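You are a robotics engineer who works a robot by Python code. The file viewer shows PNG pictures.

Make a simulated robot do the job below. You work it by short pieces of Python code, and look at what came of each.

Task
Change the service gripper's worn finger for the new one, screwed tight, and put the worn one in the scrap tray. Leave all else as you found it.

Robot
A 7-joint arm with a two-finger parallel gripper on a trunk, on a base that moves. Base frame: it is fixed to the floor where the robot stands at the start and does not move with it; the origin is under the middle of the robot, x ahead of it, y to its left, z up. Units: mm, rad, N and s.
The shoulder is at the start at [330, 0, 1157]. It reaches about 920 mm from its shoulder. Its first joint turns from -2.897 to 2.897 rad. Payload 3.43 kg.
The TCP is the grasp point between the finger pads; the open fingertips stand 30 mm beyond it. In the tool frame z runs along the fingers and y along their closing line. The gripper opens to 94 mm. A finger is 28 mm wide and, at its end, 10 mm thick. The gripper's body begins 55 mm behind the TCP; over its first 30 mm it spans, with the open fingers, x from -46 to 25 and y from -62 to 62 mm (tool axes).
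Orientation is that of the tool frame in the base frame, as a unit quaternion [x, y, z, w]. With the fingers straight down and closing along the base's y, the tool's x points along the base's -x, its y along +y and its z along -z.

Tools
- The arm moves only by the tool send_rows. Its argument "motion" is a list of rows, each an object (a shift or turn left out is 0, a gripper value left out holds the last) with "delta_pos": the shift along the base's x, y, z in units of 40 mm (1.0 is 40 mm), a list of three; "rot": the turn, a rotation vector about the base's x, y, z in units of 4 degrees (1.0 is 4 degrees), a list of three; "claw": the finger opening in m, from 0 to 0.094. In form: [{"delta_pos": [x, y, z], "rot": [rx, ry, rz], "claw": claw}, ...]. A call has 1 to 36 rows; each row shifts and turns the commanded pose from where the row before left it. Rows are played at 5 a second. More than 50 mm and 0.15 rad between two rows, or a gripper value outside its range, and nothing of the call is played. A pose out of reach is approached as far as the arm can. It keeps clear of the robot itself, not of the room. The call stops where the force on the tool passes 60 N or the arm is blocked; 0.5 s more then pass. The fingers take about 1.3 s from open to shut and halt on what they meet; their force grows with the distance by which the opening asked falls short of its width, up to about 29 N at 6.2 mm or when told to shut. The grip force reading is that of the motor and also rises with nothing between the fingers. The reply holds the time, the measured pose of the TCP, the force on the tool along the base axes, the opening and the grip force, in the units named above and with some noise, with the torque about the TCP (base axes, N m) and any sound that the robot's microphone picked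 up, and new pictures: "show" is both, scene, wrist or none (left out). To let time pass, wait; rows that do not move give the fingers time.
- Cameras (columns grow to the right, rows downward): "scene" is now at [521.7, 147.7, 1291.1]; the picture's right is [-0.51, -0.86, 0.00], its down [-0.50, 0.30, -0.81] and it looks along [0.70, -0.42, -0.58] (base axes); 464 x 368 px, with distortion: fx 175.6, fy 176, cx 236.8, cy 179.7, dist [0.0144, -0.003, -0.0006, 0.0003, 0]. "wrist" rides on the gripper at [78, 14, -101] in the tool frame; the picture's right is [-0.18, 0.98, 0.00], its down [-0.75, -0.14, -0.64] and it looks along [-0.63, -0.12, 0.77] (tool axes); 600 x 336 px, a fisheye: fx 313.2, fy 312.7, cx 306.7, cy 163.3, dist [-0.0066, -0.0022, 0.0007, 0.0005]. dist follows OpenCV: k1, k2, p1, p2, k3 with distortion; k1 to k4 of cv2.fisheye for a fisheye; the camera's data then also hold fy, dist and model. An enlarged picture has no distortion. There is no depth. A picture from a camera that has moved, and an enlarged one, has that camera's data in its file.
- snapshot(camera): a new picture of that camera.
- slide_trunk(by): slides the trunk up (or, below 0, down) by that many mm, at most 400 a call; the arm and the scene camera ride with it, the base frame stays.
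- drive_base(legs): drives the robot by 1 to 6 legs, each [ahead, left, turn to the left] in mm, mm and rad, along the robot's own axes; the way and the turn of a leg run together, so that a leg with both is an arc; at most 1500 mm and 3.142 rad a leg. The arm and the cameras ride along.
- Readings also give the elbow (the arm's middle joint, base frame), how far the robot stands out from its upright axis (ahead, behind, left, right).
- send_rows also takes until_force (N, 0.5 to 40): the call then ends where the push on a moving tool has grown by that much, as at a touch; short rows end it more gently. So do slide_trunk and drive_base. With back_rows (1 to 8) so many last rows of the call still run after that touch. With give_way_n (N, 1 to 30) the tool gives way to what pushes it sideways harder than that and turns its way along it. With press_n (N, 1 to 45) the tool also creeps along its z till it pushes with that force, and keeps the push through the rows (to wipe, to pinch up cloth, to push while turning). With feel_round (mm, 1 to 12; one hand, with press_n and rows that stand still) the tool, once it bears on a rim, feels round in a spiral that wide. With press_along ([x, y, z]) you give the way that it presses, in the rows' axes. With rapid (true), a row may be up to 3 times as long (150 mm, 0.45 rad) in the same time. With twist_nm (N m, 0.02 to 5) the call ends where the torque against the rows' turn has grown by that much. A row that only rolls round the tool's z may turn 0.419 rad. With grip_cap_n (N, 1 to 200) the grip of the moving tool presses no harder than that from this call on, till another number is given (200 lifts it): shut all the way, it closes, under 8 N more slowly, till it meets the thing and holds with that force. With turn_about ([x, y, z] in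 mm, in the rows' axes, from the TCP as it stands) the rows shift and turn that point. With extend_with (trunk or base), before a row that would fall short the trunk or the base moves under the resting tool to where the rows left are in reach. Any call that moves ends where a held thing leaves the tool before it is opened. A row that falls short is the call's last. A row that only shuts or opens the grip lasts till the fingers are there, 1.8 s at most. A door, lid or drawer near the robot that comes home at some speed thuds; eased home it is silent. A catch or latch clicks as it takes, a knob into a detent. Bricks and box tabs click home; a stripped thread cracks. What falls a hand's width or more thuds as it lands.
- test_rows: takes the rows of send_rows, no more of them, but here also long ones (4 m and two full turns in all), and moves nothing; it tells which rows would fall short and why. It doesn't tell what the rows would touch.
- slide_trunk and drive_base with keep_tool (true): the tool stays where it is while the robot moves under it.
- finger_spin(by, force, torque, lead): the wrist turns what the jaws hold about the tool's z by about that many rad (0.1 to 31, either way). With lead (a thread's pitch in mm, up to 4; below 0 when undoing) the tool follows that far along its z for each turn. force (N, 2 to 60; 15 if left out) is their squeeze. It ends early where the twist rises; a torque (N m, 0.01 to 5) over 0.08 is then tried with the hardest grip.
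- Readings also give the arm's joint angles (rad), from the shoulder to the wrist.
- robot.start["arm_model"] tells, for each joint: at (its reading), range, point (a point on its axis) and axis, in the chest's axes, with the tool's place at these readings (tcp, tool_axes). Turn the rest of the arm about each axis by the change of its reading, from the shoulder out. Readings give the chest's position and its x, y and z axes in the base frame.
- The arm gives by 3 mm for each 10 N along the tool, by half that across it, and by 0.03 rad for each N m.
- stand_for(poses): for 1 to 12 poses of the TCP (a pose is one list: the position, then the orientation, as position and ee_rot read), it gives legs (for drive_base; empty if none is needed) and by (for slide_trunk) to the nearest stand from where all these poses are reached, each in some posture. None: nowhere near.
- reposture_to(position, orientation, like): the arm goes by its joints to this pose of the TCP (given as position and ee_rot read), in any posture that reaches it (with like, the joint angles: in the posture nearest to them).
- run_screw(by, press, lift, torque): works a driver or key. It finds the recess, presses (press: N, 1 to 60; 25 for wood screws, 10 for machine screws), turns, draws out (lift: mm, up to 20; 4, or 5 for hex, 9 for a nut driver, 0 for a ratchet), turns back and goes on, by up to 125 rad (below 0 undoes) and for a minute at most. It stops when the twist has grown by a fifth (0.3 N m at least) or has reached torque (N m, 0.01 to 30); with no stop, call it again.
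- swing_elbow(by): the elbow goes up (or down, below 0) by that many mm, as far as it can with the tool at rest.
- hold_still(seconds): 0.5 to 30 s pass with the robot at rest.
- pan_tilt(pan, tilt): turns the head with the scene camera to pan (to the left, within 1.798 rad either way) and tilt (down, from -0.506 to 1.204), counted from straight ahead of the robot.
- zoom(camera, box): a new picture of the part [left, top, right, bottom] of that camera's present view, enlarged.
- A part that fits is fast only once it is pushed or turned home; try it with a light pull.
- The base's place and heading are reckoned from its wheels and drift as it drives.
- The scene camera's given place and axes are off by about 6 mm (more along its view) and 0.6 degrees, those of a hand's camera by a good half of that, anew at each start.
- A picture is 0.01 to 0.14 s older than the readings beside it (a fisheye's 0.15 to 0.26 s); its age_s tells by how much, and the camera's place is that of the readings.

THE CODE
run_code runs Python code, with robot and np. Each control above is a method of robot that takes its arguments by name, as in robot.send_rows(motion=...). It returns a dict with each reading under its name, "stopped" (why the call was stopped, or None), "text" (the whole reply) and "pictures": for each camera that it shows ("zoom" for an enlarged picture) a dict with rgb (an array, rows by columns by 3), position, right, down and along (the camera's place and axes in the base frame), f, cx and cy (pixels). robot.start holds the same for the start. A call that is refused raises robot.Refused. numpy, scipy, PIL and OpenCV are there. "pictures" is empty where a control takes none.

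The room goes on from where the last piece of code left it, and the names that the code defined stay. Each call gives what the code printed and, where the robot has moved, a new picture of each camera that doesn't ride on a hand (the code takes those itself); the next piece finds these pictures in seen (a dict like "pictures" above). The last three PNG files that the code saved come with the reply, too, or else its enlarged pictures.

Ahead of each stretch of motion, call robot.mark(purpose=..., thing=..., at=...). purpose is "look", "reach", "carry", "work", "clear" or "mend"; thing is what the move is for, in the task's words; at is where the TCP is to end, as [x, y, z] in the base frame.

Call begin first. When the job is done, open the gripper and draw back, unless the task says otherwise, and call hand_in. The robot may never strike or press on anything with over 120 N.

Request:
begin()

```text
The code runs in /workdir/runs/start0.
clock: 0.0
position: [545.5, -362.6, 1155.8]
ee_rot: [0.0, 1.0, 0.0, -0.001]
ft_force: [-0.4, -0.2, -0.1]
ft_torque: [0.01, -0.02, -0.02]
width: 94.0
gripper_force: 0.2
joint angles: [1.908, 1.655, -0.993, 2.107, 1.969, -2.011, 0.314]
elbow: [239.0, -358.1, 1211.6]
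trunk travel left (down, up): [-352.0, 258.0]
robot x, y, heading: [1.9, 1.4, 0.001]
stands out: [592.0, 450.0, 290.0, 430.0]
chest position: [330.3, -0.2, 1156.3]
chest axes: [[1.0, 0.0, -0.0001], [0.0, 1.0, 0.0001], [0.0001, -0.0001, 1.0]]
head pan, tilt: [-0.536, 0.62]
at 0 s; pictures: scene
```

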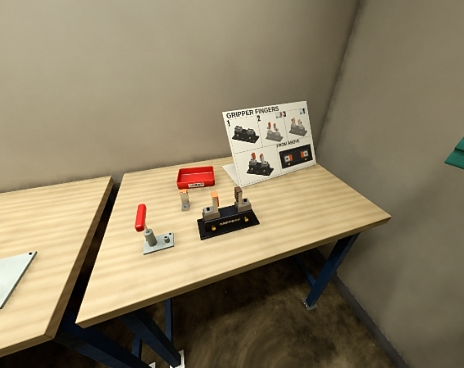

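```python
from PIL import Image
print(robot.start.keys())
print(robot.start['arm_model'])
def sv(p,name,scale=1):
    im=Image.fromarray(p['rgb'].astype(np.uint8))
    if scale!=1: im=im.resize((int(im.width*scale),int(im.height*scale)),Image.LANCZOS)
    im.save(name)
z1=robot.zoom(camera='scene',box=[215,95,325,190]);print(z1['text']);print(z1['pictures']['zoom']['rgb'].shape)
z2=robot.zoom(camera='scene',box=[190,175,270,245])
z3=robot.zoom(camera='scene',box=[125,160,225,260])
sv(z1['pictures']['zoom'],'a.png',2);sv(z2['pictures']['zoom'],'b.png',2);sv(z3['pictures']['zoom'],'c.png',2)
```

```text
dict_keys(['stopped', 'text', 'clock', 'position', 'ee_rot', 'ft_force', 'ft_torque', 'width', 'gripper_force', 'joint angles', 'elbow', 'trunk travel left (down, up)', 'robot x, y, heading', 'stands out', 'chest position', 'chest axes', 'head pan, tilt', 'pictures', 'arm_model'])
{'at': [1.90799, 1.65475, -0.99327, 2.10644, 1.96803, -2.0101, 0.31329], 'range': [[-2.86234, 2.86234], [-1.15192, 2.16421], [-2.56563, 2.56563], [0.03491, 2.56563], [-2.86234, 2.86234], [-2.00713, 2.00713], [-3.00197, 3.00197]], 'point': [[-0.1, 0.1, 100.3], [-0.1, 0.1, 0.3], [-36.8, -104.6, 9.6], [-92.2, -357.5, 51.8], [3.2, -363.0, 109.7], [215.8, -362.1, 204.8], [215.8, -362.1, 134.8]], 'axis': [[0.0001, -0.0001, -1.0], [-0.9437, 0.3308, -0.0001], [-0.3297, -0.9404, 0.0839], [-0.4921, 0.247, 0.8348], [0.8611, 0.2788, 0.4251], [0.3082, -0.9513, -0.0002], [-0.0002, 0.0001, -1.0]], 'slides': [False, False, False, False, False, False, False], 'tcp': [215.8, -362.1, -0.2], 'tool_axes': [[-1.0, 0.0001, 0.0002], [0.0001, 1.0, 0.0001], [-0.0002, 0.0001, -1.0]]}
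3.96 times; it has an f, cx and cy of its own
(374, 464, 3)
at 0 s; pictures: a.png, b.png, c.png
```

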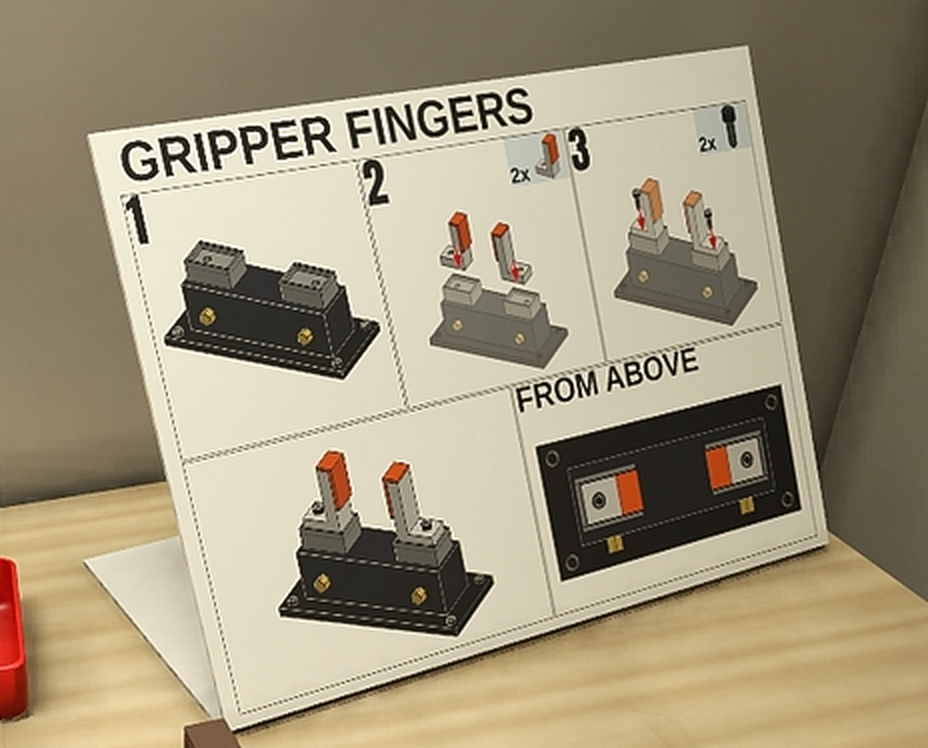

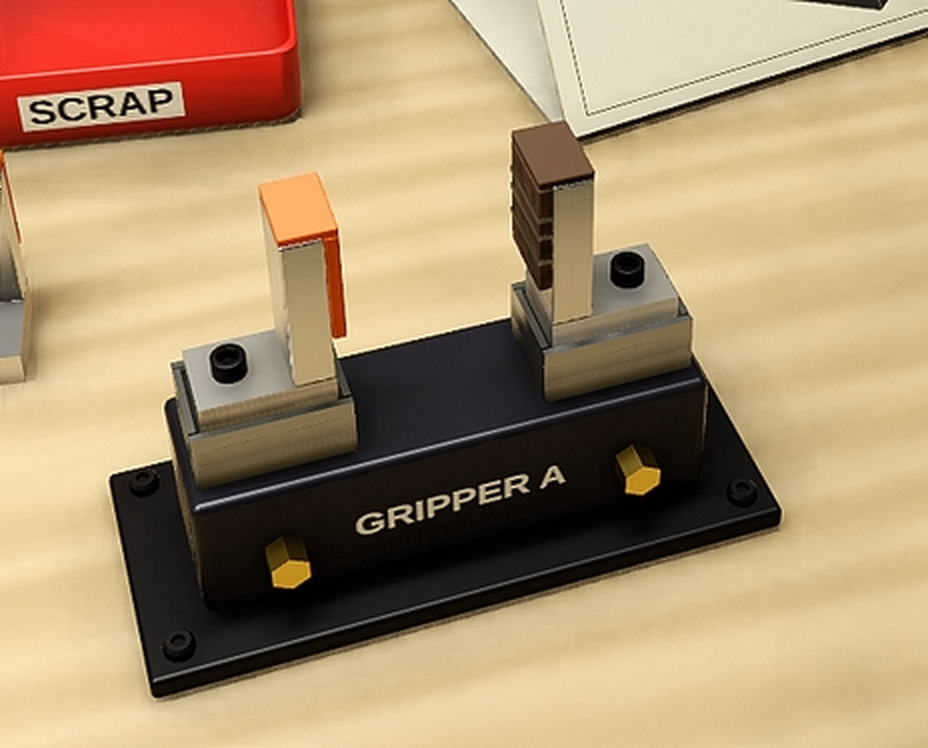

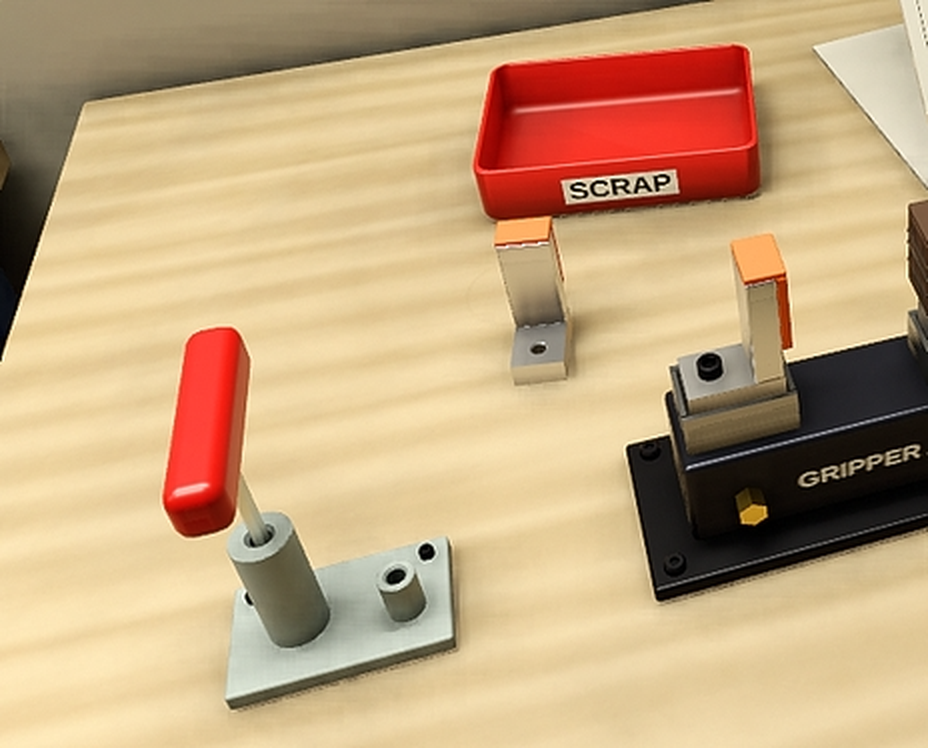

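```python
w=robot.snapshot(camera='wrist');print(w['text'])
W0=w['pictures']['wrist'];print({k:v for k,v in W0.items() if k!='rgb'})
S0=robot.snapshot(camera='scene')['pictures']['scene'];print({k:v for k,v in S0.items() if k!='rgb'})
print({k:v for k,v in z2['pictures']['zoom'].items() if k!='rgb'})
sv(W0,'a.png',2);sv(S0,'b.png',2)
```

```text
taken
{'position': array([ 468. , -348. , 1257.2]), 'right': array([ 1.844e-01,  9.829e-01, -2.000e-04]), 'down': array([ 0.7542, -0.1414,  0.6413]), 'along': array([ 0.6302, -0.1184, -0.7674]), 'f': 313.2, 'cx': 306.7, 'cy': 163.3, 'fy': 312.7, 'dist': array([-0.0066, -0.0022,  0.0007,  0.0005]), 'model': 'fisheye', 'age_s': 0.17}
{'position': array([ 521.7,  147.7, 1291.1]), 'right': array([-0.5101, -0.8601,  0.    ]), 'down': array([-0.4997,  0.2964, -0.8139]), 'along': array([ 0.7   , -0.4152, -0.581 ]), 'f': 175.6, 'cx': 236.8, 'cy': 179.7, 'fy': 176.0, 'dist': array([ 0.0144, -0.003 , -0.0006,  0.0003,  0.    ]), 'model': 'radial', 'age_s': 0.077}
{'position': array([ 521.7,  147.7, 1291.1]), 'right': array([-0.5101, -0.8601,  0.    ]), 'down': array([-0.4997,  0.2964, -0.8139]), 'along': array([ 0.7   , -0.4152, -0.581 ]), 'f': 940.0, 'cx': 268.3, 'cy': 25.2, 'age_s': 0.077}
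at 0 s; pictures: a.png, b.png
```

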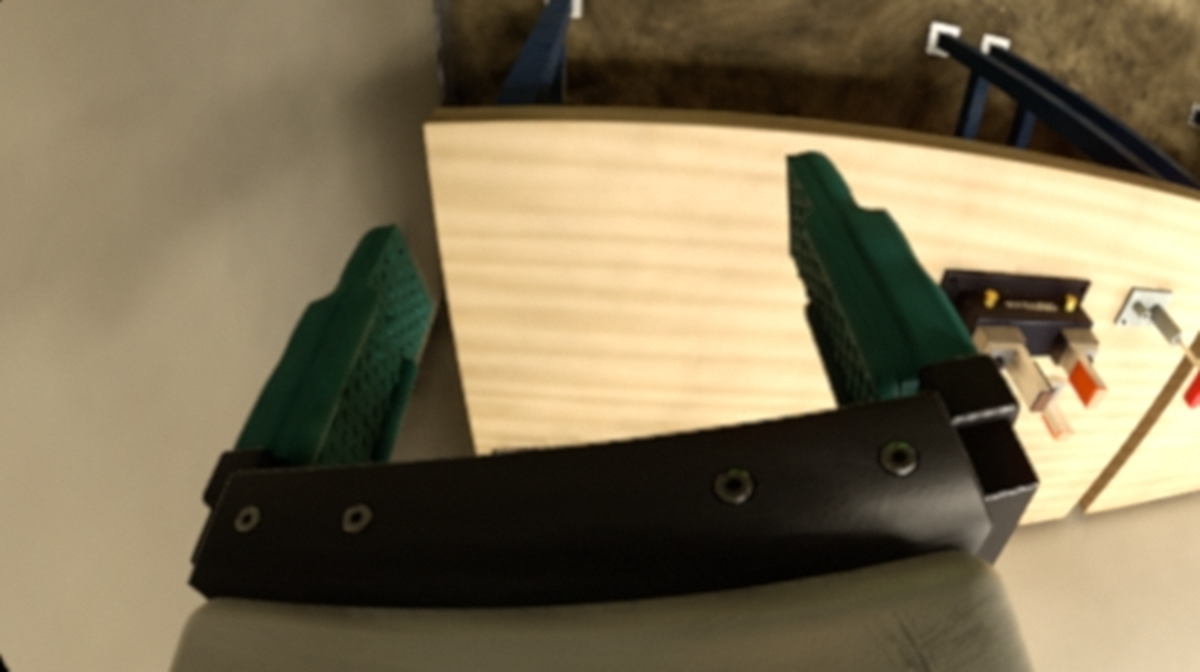

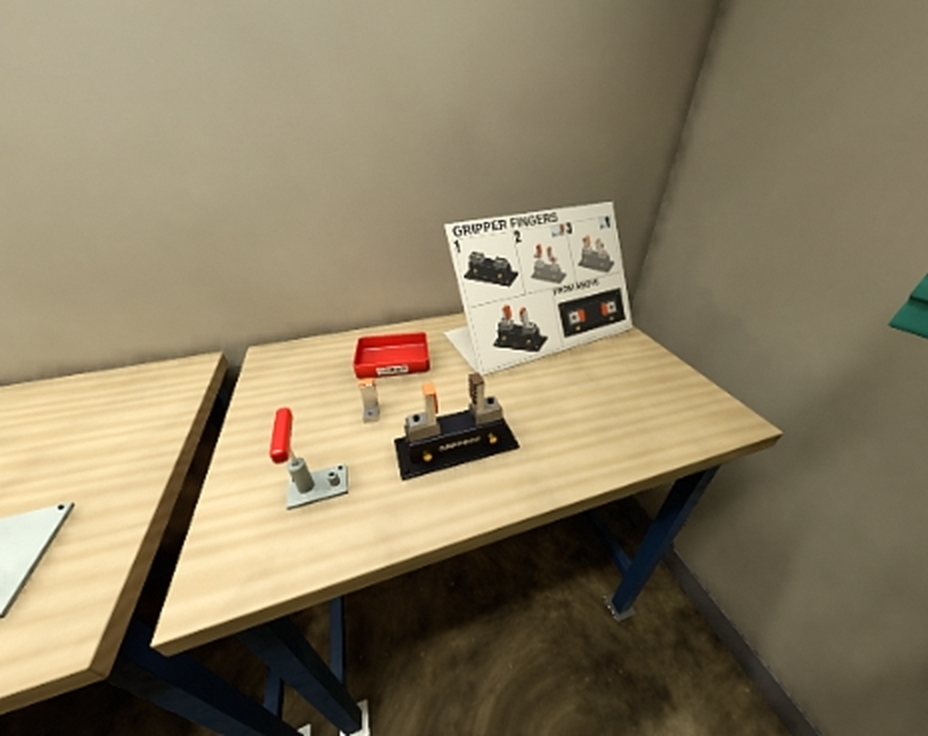

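```python
import cv2
from PIL import ImageDraw
def ray(p,u,v):
    fx=p['f'];fy=p.get('fy',fx)
    if 'dist' in p:
        K=np.array([[fx,0,p['cx']],[0,fy,p['cy']],[0,0,1.]])
        pt=np.array([[[u,v]]],float)
        if p['model']=='fisheye': x,y=cv2.fisheye.undistortPoints(pt,K,np.array(p['dist'],float))[0,0]
        else: x,y=cv2.undistortPoints(pt,K,np.array(p['dist'],float))[0,0]
    else: x=(u-p['cx'])/fx;y=(v-p['cy'])/fy
    d=x*np.array(p['right'])+y*np.array(p['down'])+np.array(p['along'])
    return np.array(p['position'],float),d/np.linalg.norm(d)
def proj(p,P):
    P=np.atleast_2d(np.array(P,float))-p['position']
    c=np.stack([P@p['right'],P@p['down'],P@p['along']],1)
    fx=p['f'];fy=p.get('fy',fx)
    K=np.array([[fx,0,p['cx']],[0,fy,p['cy']],[0,0,1.]])
    if 'dist' in p:
        if p['model']=='fisheye': return cv2.fisheye.projectPoints(c[:,None,:],np.zeros(3),np.zeros(3),K,np.array(p['dist'],float))[0][:,0]
        return cv2.projectPoints(c,np.zeros(3),np.zeros(3),K,np.array(p['dist'],float))[0][:,0]
    return np.stack([c[:,0]/c[:,2]*fx+p['cx'],c[:,1]/c[:,2]*fy+p['cy']],1)
def onz(p,u,v,z):
    o,d=ray(p,u,v);return o+d*(z-o[2])/d[2]
def tri(*rs):
    A=np.zeros((3,3));b=np.zeros(3)
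    for o,d in rs:
        M=np.eye(3)-np.outer(d,d);A+=M;b+=M@o
    P=np.linalg.solve(A,b)
    return P,[round(float(np.linalg.norm(np.cross(P-o,d))),2) for o,d in rs]
def Z(cam,box): return robot.zoom(camera=cam,box=[int(round(b)) for b in box])['pictures']['zoom']
def grid(p,name,scale=2,step=50,marks=None):
    im=Image.fromarray(p['rgb'].astype(np.uint8));im=im.resize((im.width*scale,im.height*scale),Image.BICUBIC)
    d=ImageDraw.Draw(im)
    if marks is not None:
        for u,v in proj(p,marks):
            x=(u+.5)*scale;y=(v+.5)*scale
            d.line([x-5,y,x+5,y],fill=(0,255,255));d.line([x,y-5,x,y+5],fill=(0,255,255))
    im.save(name)
# pixel helper: coordinates read in a 2x picture
def r2(p,x,y,s=2): return ray(p,(x+.5)/s-.5,(y+.5)/s-.5)
def o2(p,x,y,z,s=2):
    o,d=r2(p,x,y,s);return o+d*(z-o[2])/d[2]
np.set_printoptions(precision=2,suppress=True)
wz=Z('wrist',[460,120,600,230]);grid(wz,'a.png');print(wz['rgb'].shape)
sz=z2['pictures']['zoom'];sz3=z3['pictures']['zoom']
k1=Z('scene',[125,195,185,260]);grid(k1,'b.png')
k2=Z('scene',[222,180,262,220]);grid(k2,'c.png')
print(tri(r2(W0,425,124),r2(S0,781,434)))
```

```text
(600, 600, 3)
(array([ 607.54, -514.89,  834.53]), [7.89, 7.89])
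at 0 s; pictures: a.png, b.png, c.png
```

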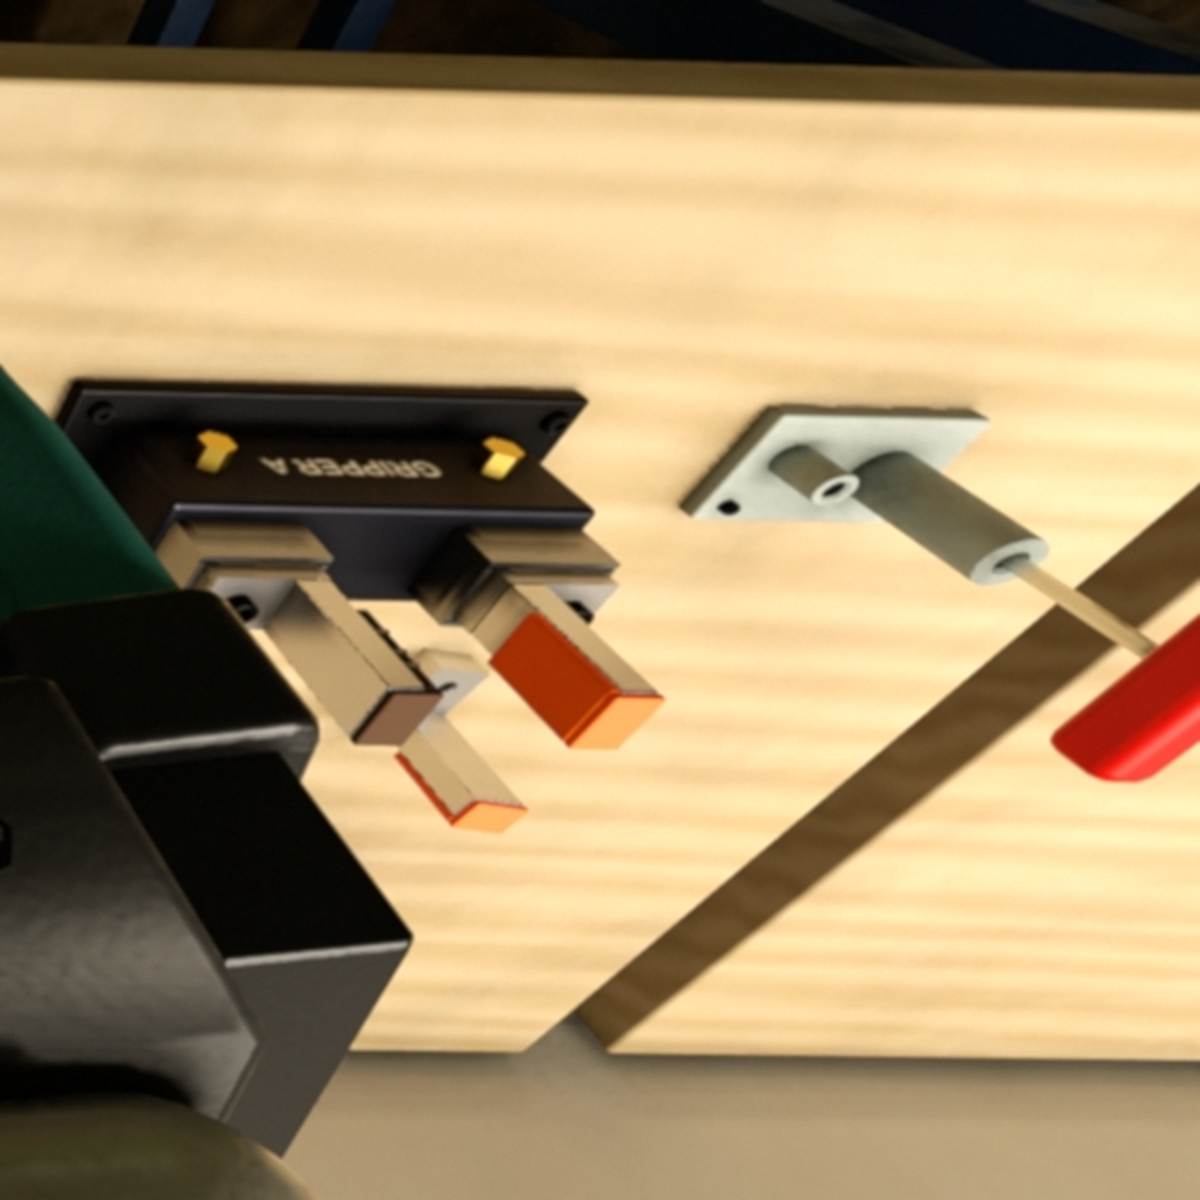

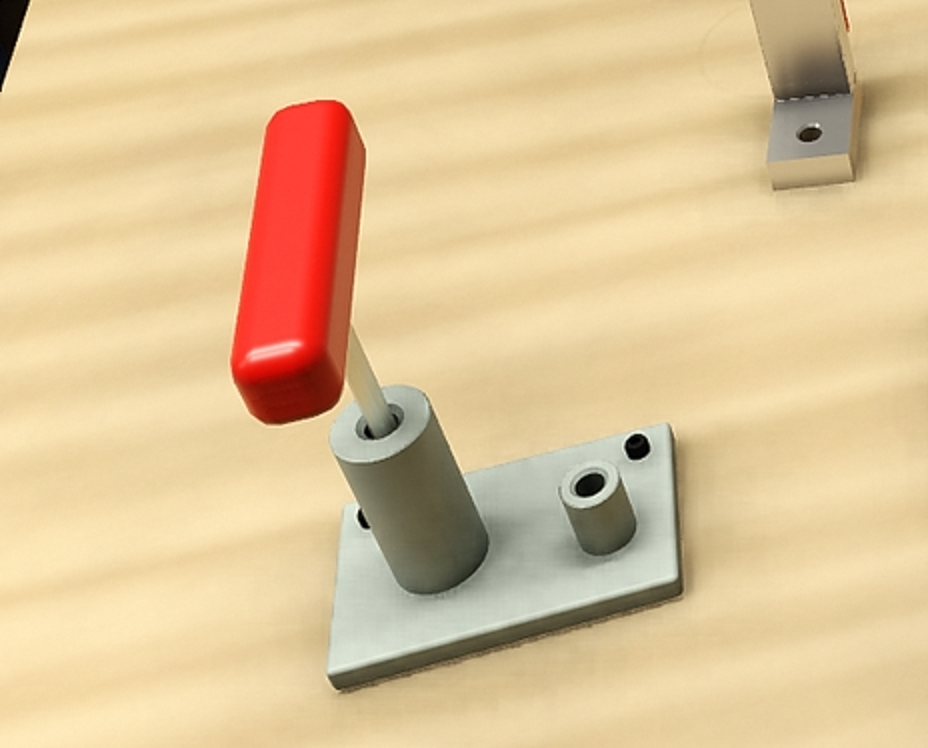

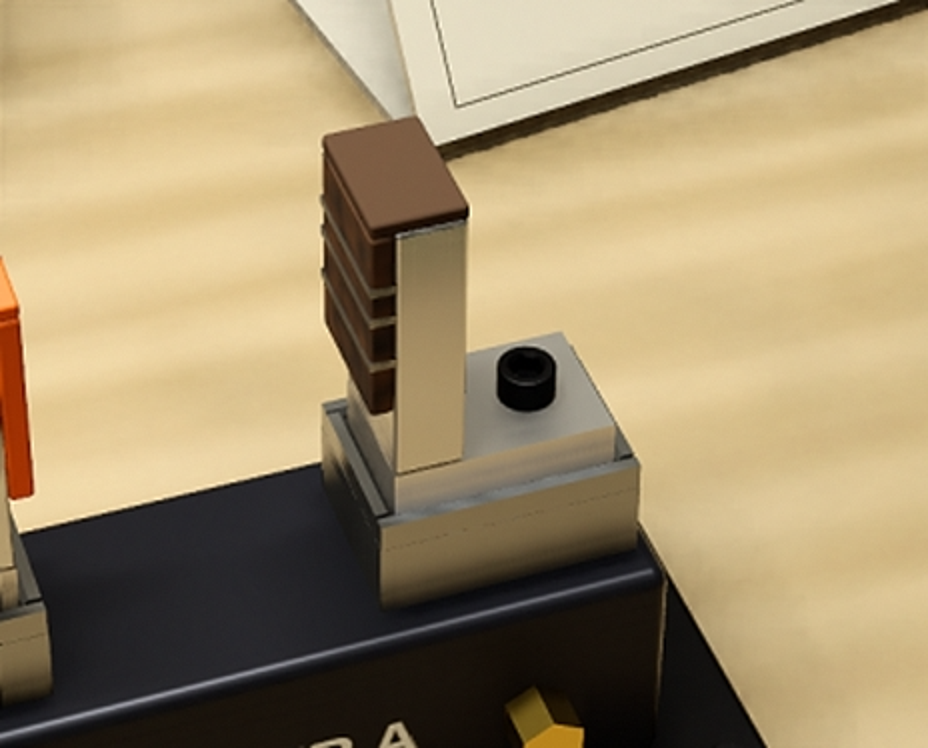

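```python
pairs={'post':((835,488),k1,(590,484)),'tube':((1010,560),k1,(380,421)),'screw':((243,609),k2,(526,364)),
'wNR':((388,691),k2,(468,207)),'wNL':((441,691),k2,(372,230)),'wFR':((354,743),k2,(415,116)),'wFL':((403,744),k2,(323,136)),
'oNR':((612,694),sz,(338,229)),'oNL':((663,697),sz,(276,242)),'oFR':((570,746),sz,(317,172)),'oFL':((618,748),sz,(259,185)),
'nNR':((481,801),sz3,(549,238)),'nNL':((527,810),sz3,(497,243)),'nFR':((453,825),sz3,(552,216)),'nFL':((499,832),sz3,(497,221)),
'bNL':((587,400),sz,(151,682)),'bNR':((78,386),sz,(782,510)),'nhole':((446,688),k1,(809,132)),'sNR':((779,413),k1,(680,578)),'sNL':((989,419),k1,(328,673)),'sFR':((693,516),k1,(670,423))}
for k,(a,p,b) in pairs.items(): print(k,*tri(r2(wz,*a),r2(p,*b)))
```

```text
post [887.57 161.69 866.03] [5.76, 5.76]
tube [901.64 198.78 898.53] [5.91, 5.91]
screw [852.08 -80.82 922.25] [6.92, 6.92]
wNR [845.03 -63.71 968.62] [6.0, 6.0]
wNL [847.29 -48.02 969.17] [5.95, 5.95]
wFR [867.36 -67.7  969.95] [5.8, 5.8]
wFL [870.03 -52.5  970.37] [5.68, 5.68]
oNR [858.97   5.36 968.91] [5.96, 5.96]
oNL [862.63  21.13 969.16] [5.67, 5.67]
oFR [881.12   0.84 970.48] [5.83, 5.83]
oFL [884.44  16.16 970.52] [5.51, 5.51]
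nNR [1005.53   58.92  904.07] [5.93, 5.93]
nNL [1015.39   80.12  903.6 ] [5.5, 5.5]
nFR [1019.97   52.86  904.52] [5.94, 5.94]
nFL [1031.29   75.61  902.94] [6.02, 6.02]
bNL [846.84  76.29 844.87] [6.15, 6.15]
bNR [ 806.61 -109.82  844.52] [6.77, 6.77]
nhole [998.04  75.62 850.14] [5.73, 5.73]
sNR [866.63 149.56 844.53] [6.01, 6.01]
sNL [883.58 227.78 844.78] [5.74, 5.74]
sFR [913.81 139.75 846.25] [5.73, 5.73]
at 0 s; pictures: none, as the robot has not moved
```

```python
from scipy.spatial.transform import Rotation as R
for n,(x,y) in dict(trNL=(478,172),trNR=(757,150),trFL=(492,66),trFR=(748,45)).items(): print(n,o2(sz3,x,y,868))
for n,(x,y) in dict(trNLb=(490,218),trNRb=(757,197)).items(): print(n,o2(sz3,x,y,838))
for n,(x,y) in dict(tNL=(152,645),tNR=(781,434),tFL=(247,347),cardL=(478,375),cardR=(632,331)).items(): print(n,o2(S0,x,y,838))
for z in (950,960,970,980): print(z,o2(k1,310,105,z),o2(k1,278,358,z))
def Q(yaw): return (R.from_euler('z',yaw,degrees=True)*R.from_quat([0,1,0,0])).as_quat()
def pose(p,yaw): return [float(v) for v in list(p)+list(Q(yaw))]
poses=[pose((901,199,965),-25),pose((901,199,1100),-25),pose((852,-81,1045),0),pose((852,-81,1100),0),pose((852,-81,950),78),pose((887,162,895),78),pose((1130,-20,900),30),pose((1018,67,895),-24)]
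print(robot.stand_for(poses=poses)['text'])
```

```text
trNL [1135.21   64.41  868.  ]
trNR [1077.16  -73.32  868.  ]
trFL [1238.58   27.86  868.  ]
trFR [1182.08 -115.49  868.  ]
trNLb [1132.81   64.39  838.  ]
trNRb [1075.12  -69.94  838.  ]
tNL [801.89 368.66 838.  ]
tNR [ 614.77 -514.34  838.  ]
tFL [1381.3   252.46  838.  ]
cardL [1016.72 -155.41  838.  ]
cardR [ 972.83 -578.7   838.  ]
950 [967.45 192.02 950.  ] [887.36 208.02 950.  ]
960 [954.38 190.72 960.  ] [876.64 206.25 960.  ]
970 [941.32 189.42 970.  ] [865.92 204.49 970.  ]
980 [928.25 188.12 980.  ] [855.2  202.72 980.  ]
legs: [[225.0, 0.0, 0.0]]
by: 0.0
at 0 s; pictures: scene
```

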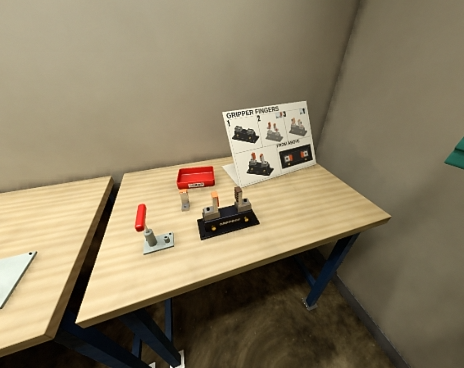

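```python
st=robot.start
def Rt(yaw): return R.from_quat(Q(yaw))
def longrows(p0,R0,wps):
    rows=[];p=np.array(p0,float);r=R0
    for q,rr in wps:
        q=np.array(q,float)
        if not isinstance(rr,R): rr=Rt(rr)
        rows.append({'delta_pos':list((q-p)/40),'rot':list(np.degrees((rr*r.inv()).as_rotvec())/4)});p=q;r=rr
    return rows
seq=[((901,199,1060),-12),((901,199,965),-12),((901,199,1090),-12),((852,-81,1090),-12),((852,-81,1040),-12),((901,199,1090),-12),((852,-81,1020),78),((852,-81,950),78),((852,-81,1020),78),((887,162,1020),78),((887,162,895),78),((858,-58,1020),78),((1150,-25,1020),40),((1150,-25,910),40),((1018,67,1000),-24),((1018,67,905),-24),((1018,67,1040),-24),((858,-58,1020),78),((858,-58,965),78)]
for sh in [(150,0,0),(200,0,0),(200,-60,0),(200,0,100)]:
    t=robot.test_rows(motion=longrows(st['position'],R.from_quat(st['ee_rot']),[(np.array(p)-sh,y) for p,y in seq]))
    print(sh,t['text'])
```

```text
(150, 0, 0) every row is in reach
(200, 0, 0) would fall short: row 8, 9, 12, 19 (row 8: the arm would meet the robot's body; short by 59.0 mm and 0.0 rad; another posture of the arm reaches the last pose; with extend_with the robot looks for a place from which the rows are in reach)
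(200, -60, 0) would fall short: row 7, 8, 9, 10, 12, 19 (row 7: the arm would meet the robot's body; short by 32.0 mm and 0.175 rad; another posture of the arm reaches the last pose; with extend_with the robot looks for a place from which the rows are in reach)
(200, 0, 100) would fall short: row 1, 2, 3, 4, 5, 6, 7, 8, 9, 10, 11, 12, 13, 18 (row 1: the arm would meet the robot's body; short by 358.0 mm and 0.122 rad; another posture of the arm reaches the last pose; with extend_with the robot looks for a place from which the rows are in reach)
at 0 s; pictures: scene
```

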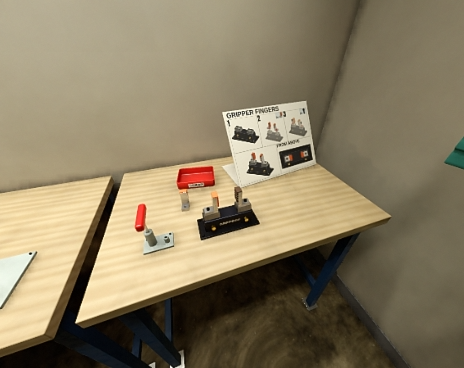

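```python
for sh in [(100,0,0),(120,0,0),(135,0,0),(150,0,0),(170,0,0),(140,40,0),(160,60,0)]:
    t=robot.test_rows(motion=longrows(st['position'],R.from_quat(st['ee_rot']),[(np.array(p)-sh,y) for p,y in seq]))
    print(sh,t['text'])
    s2=seq[:5]+[((852,-81,1040),y) for y in (40,90,130,40,-50,-100,-140)]
    t=robot.test_rows(motion=longrows(st['position'],R.from_quat(st['ee_rot']),[(np.array(p)-sh,y) for p,y in s2]))
    print('   ',t['text'])
print(t.keys())
```

```text
(100, 0, 0) would fall short: row 13, 14 (row 13: the arm is stretched; short by 9.0 mm and 0.017 rad; another posture of the arm reaches the last pose; with extend_with the robot looks for a place from which the rows are in reach)
    would fall short: row 12 (row 12: the arm would meet the robot's body; short by 1.0 mm and 0.401 rad; another posture of the arm reaches the last pose; with extend_with the robot looks for a place from which the rows are in reach)
(120, 0, 0) every row is in reach
    would fall short: row 12 (row 12: the arm would meet the robot's body; short by 1.0 mm and 0.419 rad; another posture of the arm reaches the last pose; with extend_with the robot looks for a place from which the rows are in reach)
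(135, 0, 0) every row is in reach
    would fall short: row 12 (row 12: the arm would meet the robot's body; short by 1.0 mm and 0.454 rad; another posture of the arm reaches the last pose; with extend_with the robot looks for a place from which the rows are in reach)
(150, 0, 0) every row is in reach
    would fall short: row 12 (row 12: joint 7 at its end (1 is at the shoulder); short by 1.0 mm and 0.471 rad; another posture of the arm reaches the last pose; with extend_with the robot looks for a place from which the rows are in reach)
(170, 0, 0) every row is in reach
    would fall short: row 12 (row 12: joint 7 at its end (1 is at the shoulder); short by 0.0 mm and 0.471 rad; another posture of the arm reaches the last pose; with extend_with the robot looks for a place from which the rows are in reach)
(140, 40, 0) every row is in reach
    would fall short: row 12 (row 12: the arm would meet the robot's body; short by 0.0 mm and 0.332 rad; another posture of the arm reaches the last pose; with extend_with the robot looks for a place from which the rows are in reach)
(160, 60, 0) every row is in reach
    would fall short: row 12 (row 12: the arm would meet the robot's body; short by 0.0 mm and 0.297 rad; another posture of the arm reaches the last pose; with extend_with the robot looks for a place from which the rows are in reach)
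dict_keys(['stopped', 'text', 'would fall short', 'pictures'])
at 0 s; pictures: scene
```

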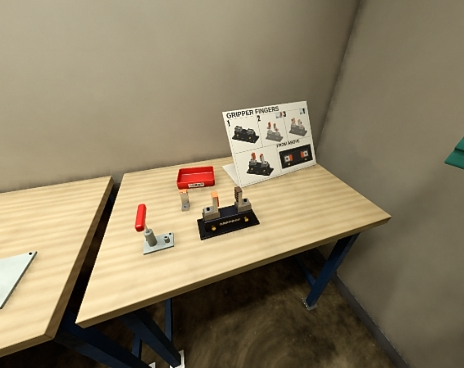

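```python
V0={}
V0['left']=Z('scene',[192,188,232,228]);V0['new']=Z('scene',[165,180,205,220]);V0['tray']=Z('scene',[172,155,222,200])
c1=Z('scene',[228,115,268,150]);c2=Z('scene',[276,140,316,175]);c3=Z('scene',[272,100,312,140])
grid(c1,'a.png');grid(c2,'b.png');grid(c3,'c.png')
```

```text
at 0 s; pictures: a.png, b.png, c.png
```

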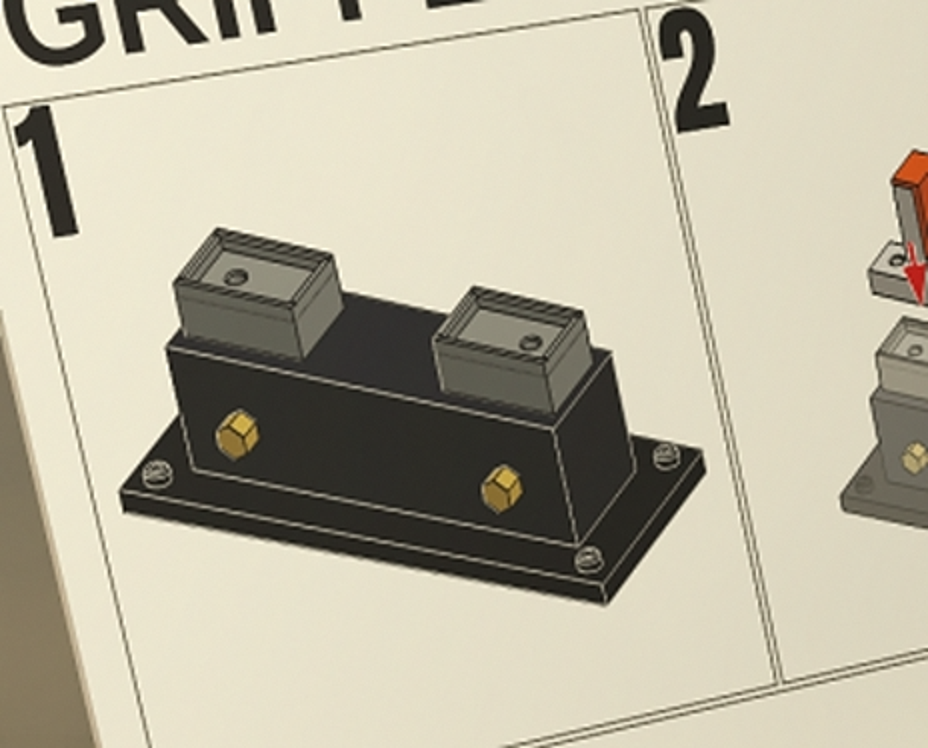

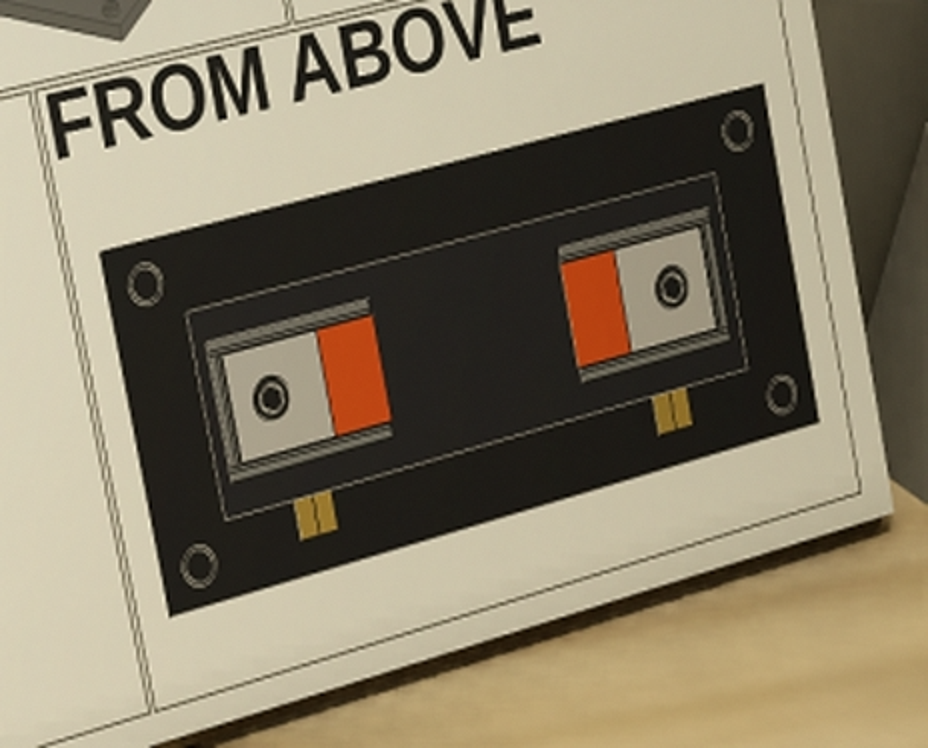

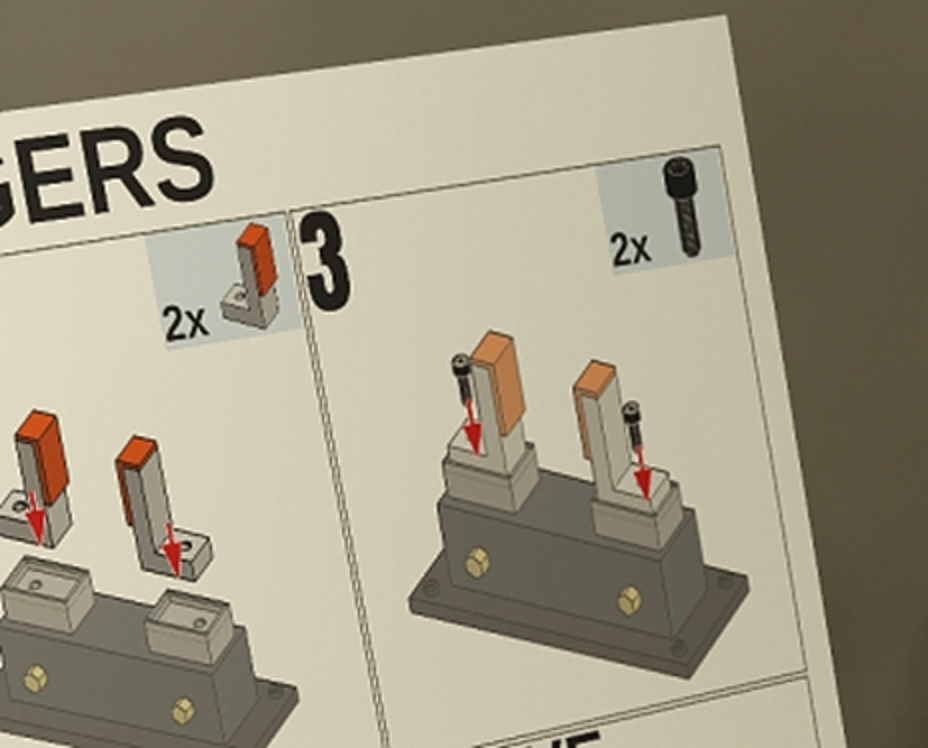

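```python
robot.mark(purpose='reach',thing='hex key',at=[685,-362,1156])
r=robot.drive_base(legs=[[140,0,0]]);print(r['text'])
last=r
S1=robot.snapshot(camera='scene')['pictures']['scene'];W1=robot.snapshot(camera='wrist')['pictures']['wrist']
print({k:v for k,v in S1.items() if k!='rgb'})
sv(S1,'a.png',2);sv(W1,'b.png',2)
```

```text
clock: 1.6
position: [690.8, -360.9, 1156.6]
ee_rot: [-0.001, 1.0, 0.0, -0.001]
ft_force: [0.9, 1.1, 0.9]
ft_torque: [-0.06, 0.01, 0.04]
width: 94.0
gripper_force: 0.1
joint angles: [1.908, 1.655, -0.993, 2.107, 1.969, -2.011, 0.314]
elbow: [382.8, -357.7, 1204.3]
trunk travel left (down, up): [-352.0, 258.0]
robot x, y, heading: [144.2, 2.3, 0.002]
stands out: [592.0, 450.0, 290.0, 430.0]
chest position: [474.8, 0.2, 1156.8]
chest axes: [[1.0, 0.0013, -0.0001], [-0.0013, 1.0, 0.0001], [0.0001, -0.0001, 1.0]]
head pan, tilt: [-0.536, 0.62]
{'position': array([ 665.5,  148.7, 1291.1]), 'right': array([-0.51, -0.86,  0.  ]), 'down': array([-0.5 ,  0.3 , -0.81]), 'along': array([ 0.7 , -0.41, -0.58]), 'f': 175.6, 'cx': 236.8, 'cy': 179.7, 'fy': 176.0, 'dist': array([ 0.01, -0.  , -0.  ,  0.  ,  0.  ]), 'model': 'radial', 'age_s': 0.061}
at 2 s; pictures: scene, a.png, b.png
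```

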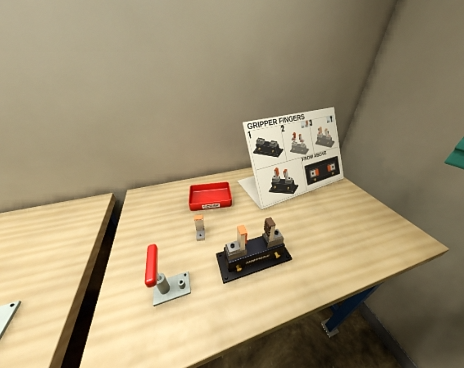

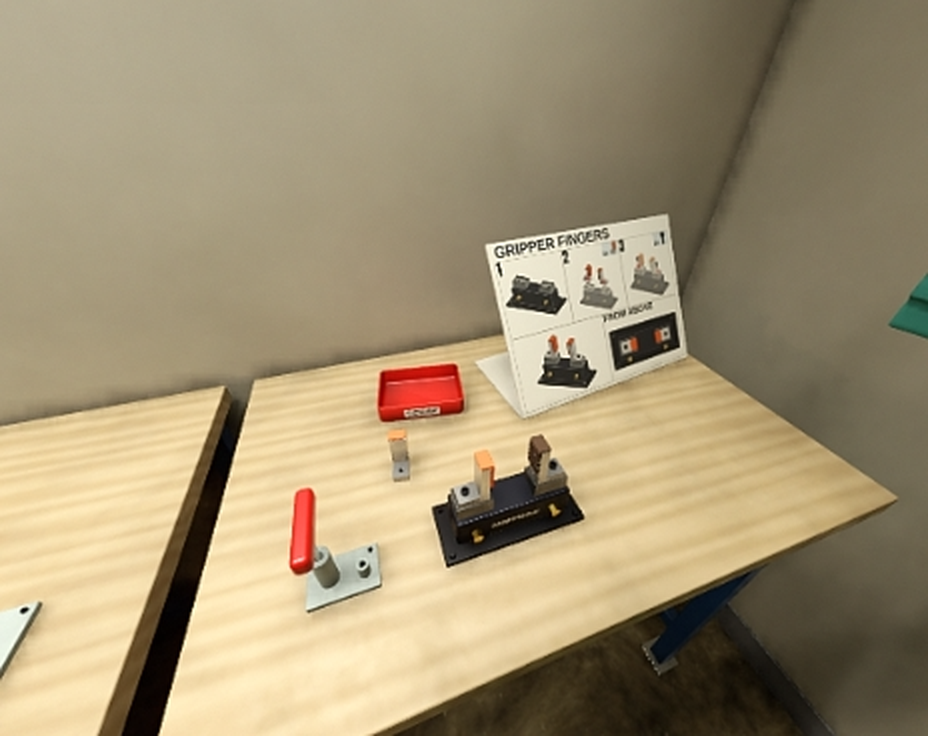

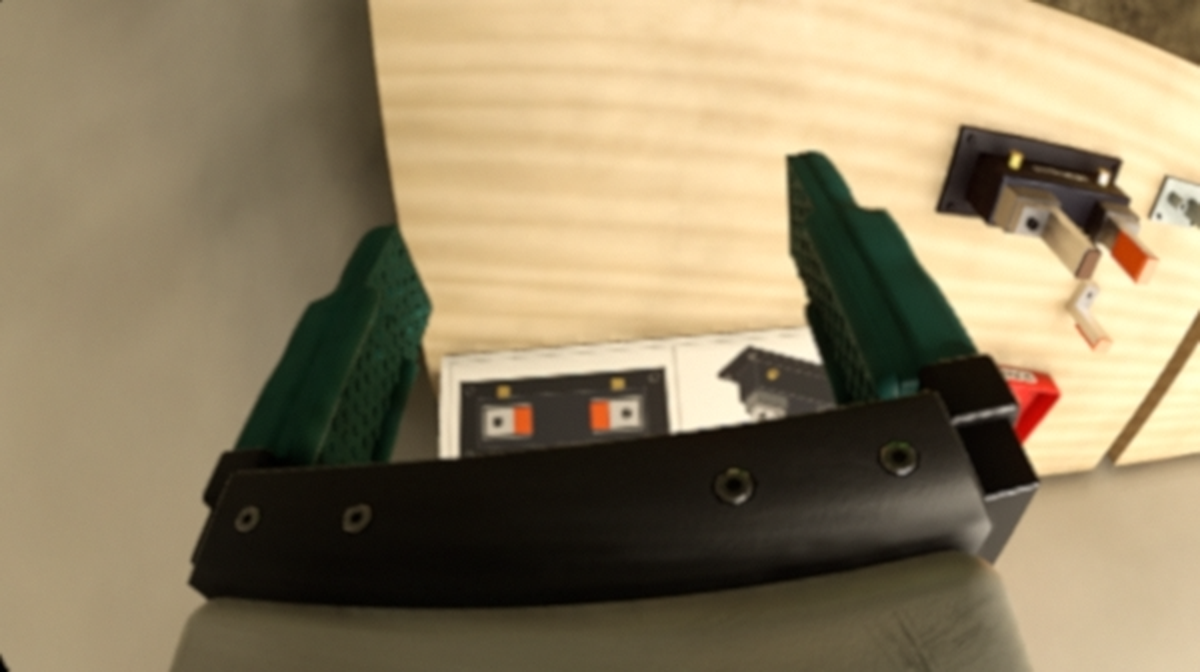

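```python
np.set_printoptions(precision=4,suppress=True)
for i in range(3):
    s=robot.snapshot(camera='wrist');p=s['pictures']['wrist'];print(s.keys(),p['position'],p['right'],p['down'],p['along'])
V1={}
V1['key']=Z('scene',[135,240,200,310]);V1['grip']=Z('scene',[212,212,298,286]);V1['worn']=Z('scene',[252,212,296,252]);V1['left']=Z('scene',[216,220,260,262]);V1['new']=Z('scene',[180,208,222,246]);V1['tray']=Z('scene',[184,175,238,218])
V1['w']=Z('wrist',[465,60,600,180])
grid(V1['key'],'a.png');grid(V1['grip'],'b.png');grid(V1['w'],'c.png')
print({k:v for k,v in V1['w'].items() if k!='rgb'})
```

```text
dict_keys(['stopped', 'text', 'taken', 'pictures']) [ 612.9 -345.  1256.9] [ 0.1827  0.9832 -0.0004] [ 0.755  -0.1399  0.6406] [ 0.6298 -0.1173 -0.7679]
dict_keys(['stopped', 'text', 'taken', 'pictures']) [ 612.9 -345.  1256.9] [ 0.1827  0.9832 -0.0004] [ 0.755  -0.1399  0.6406] [ 0.6298 -0.1173 -0.7679]
dict_keys(['stopped', 'text', 'taken', 'pictures']) [ 612.9 -345.  1256.9] [ 0.1827  0.9832 -0.0004] [ 0.755  -0.1399  0.6406] [ 0.6298 -0.1173 -0.7679]
{'position': array([ 612.9, -345. , 1256.9]), 'right': array([ 0.1827,  0.9832, -0.0004]), 'down': array([ 0.755 , -0.1399,  0.6406]), 'along': array([ 0.6298, -0.1173, -0.7679]), 'f': 655.4, 'cx': -364.2, 'cy': 444.0, 'age_s': 0.188}
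at 2 s; pictures: a.png, b.png, c.png
```

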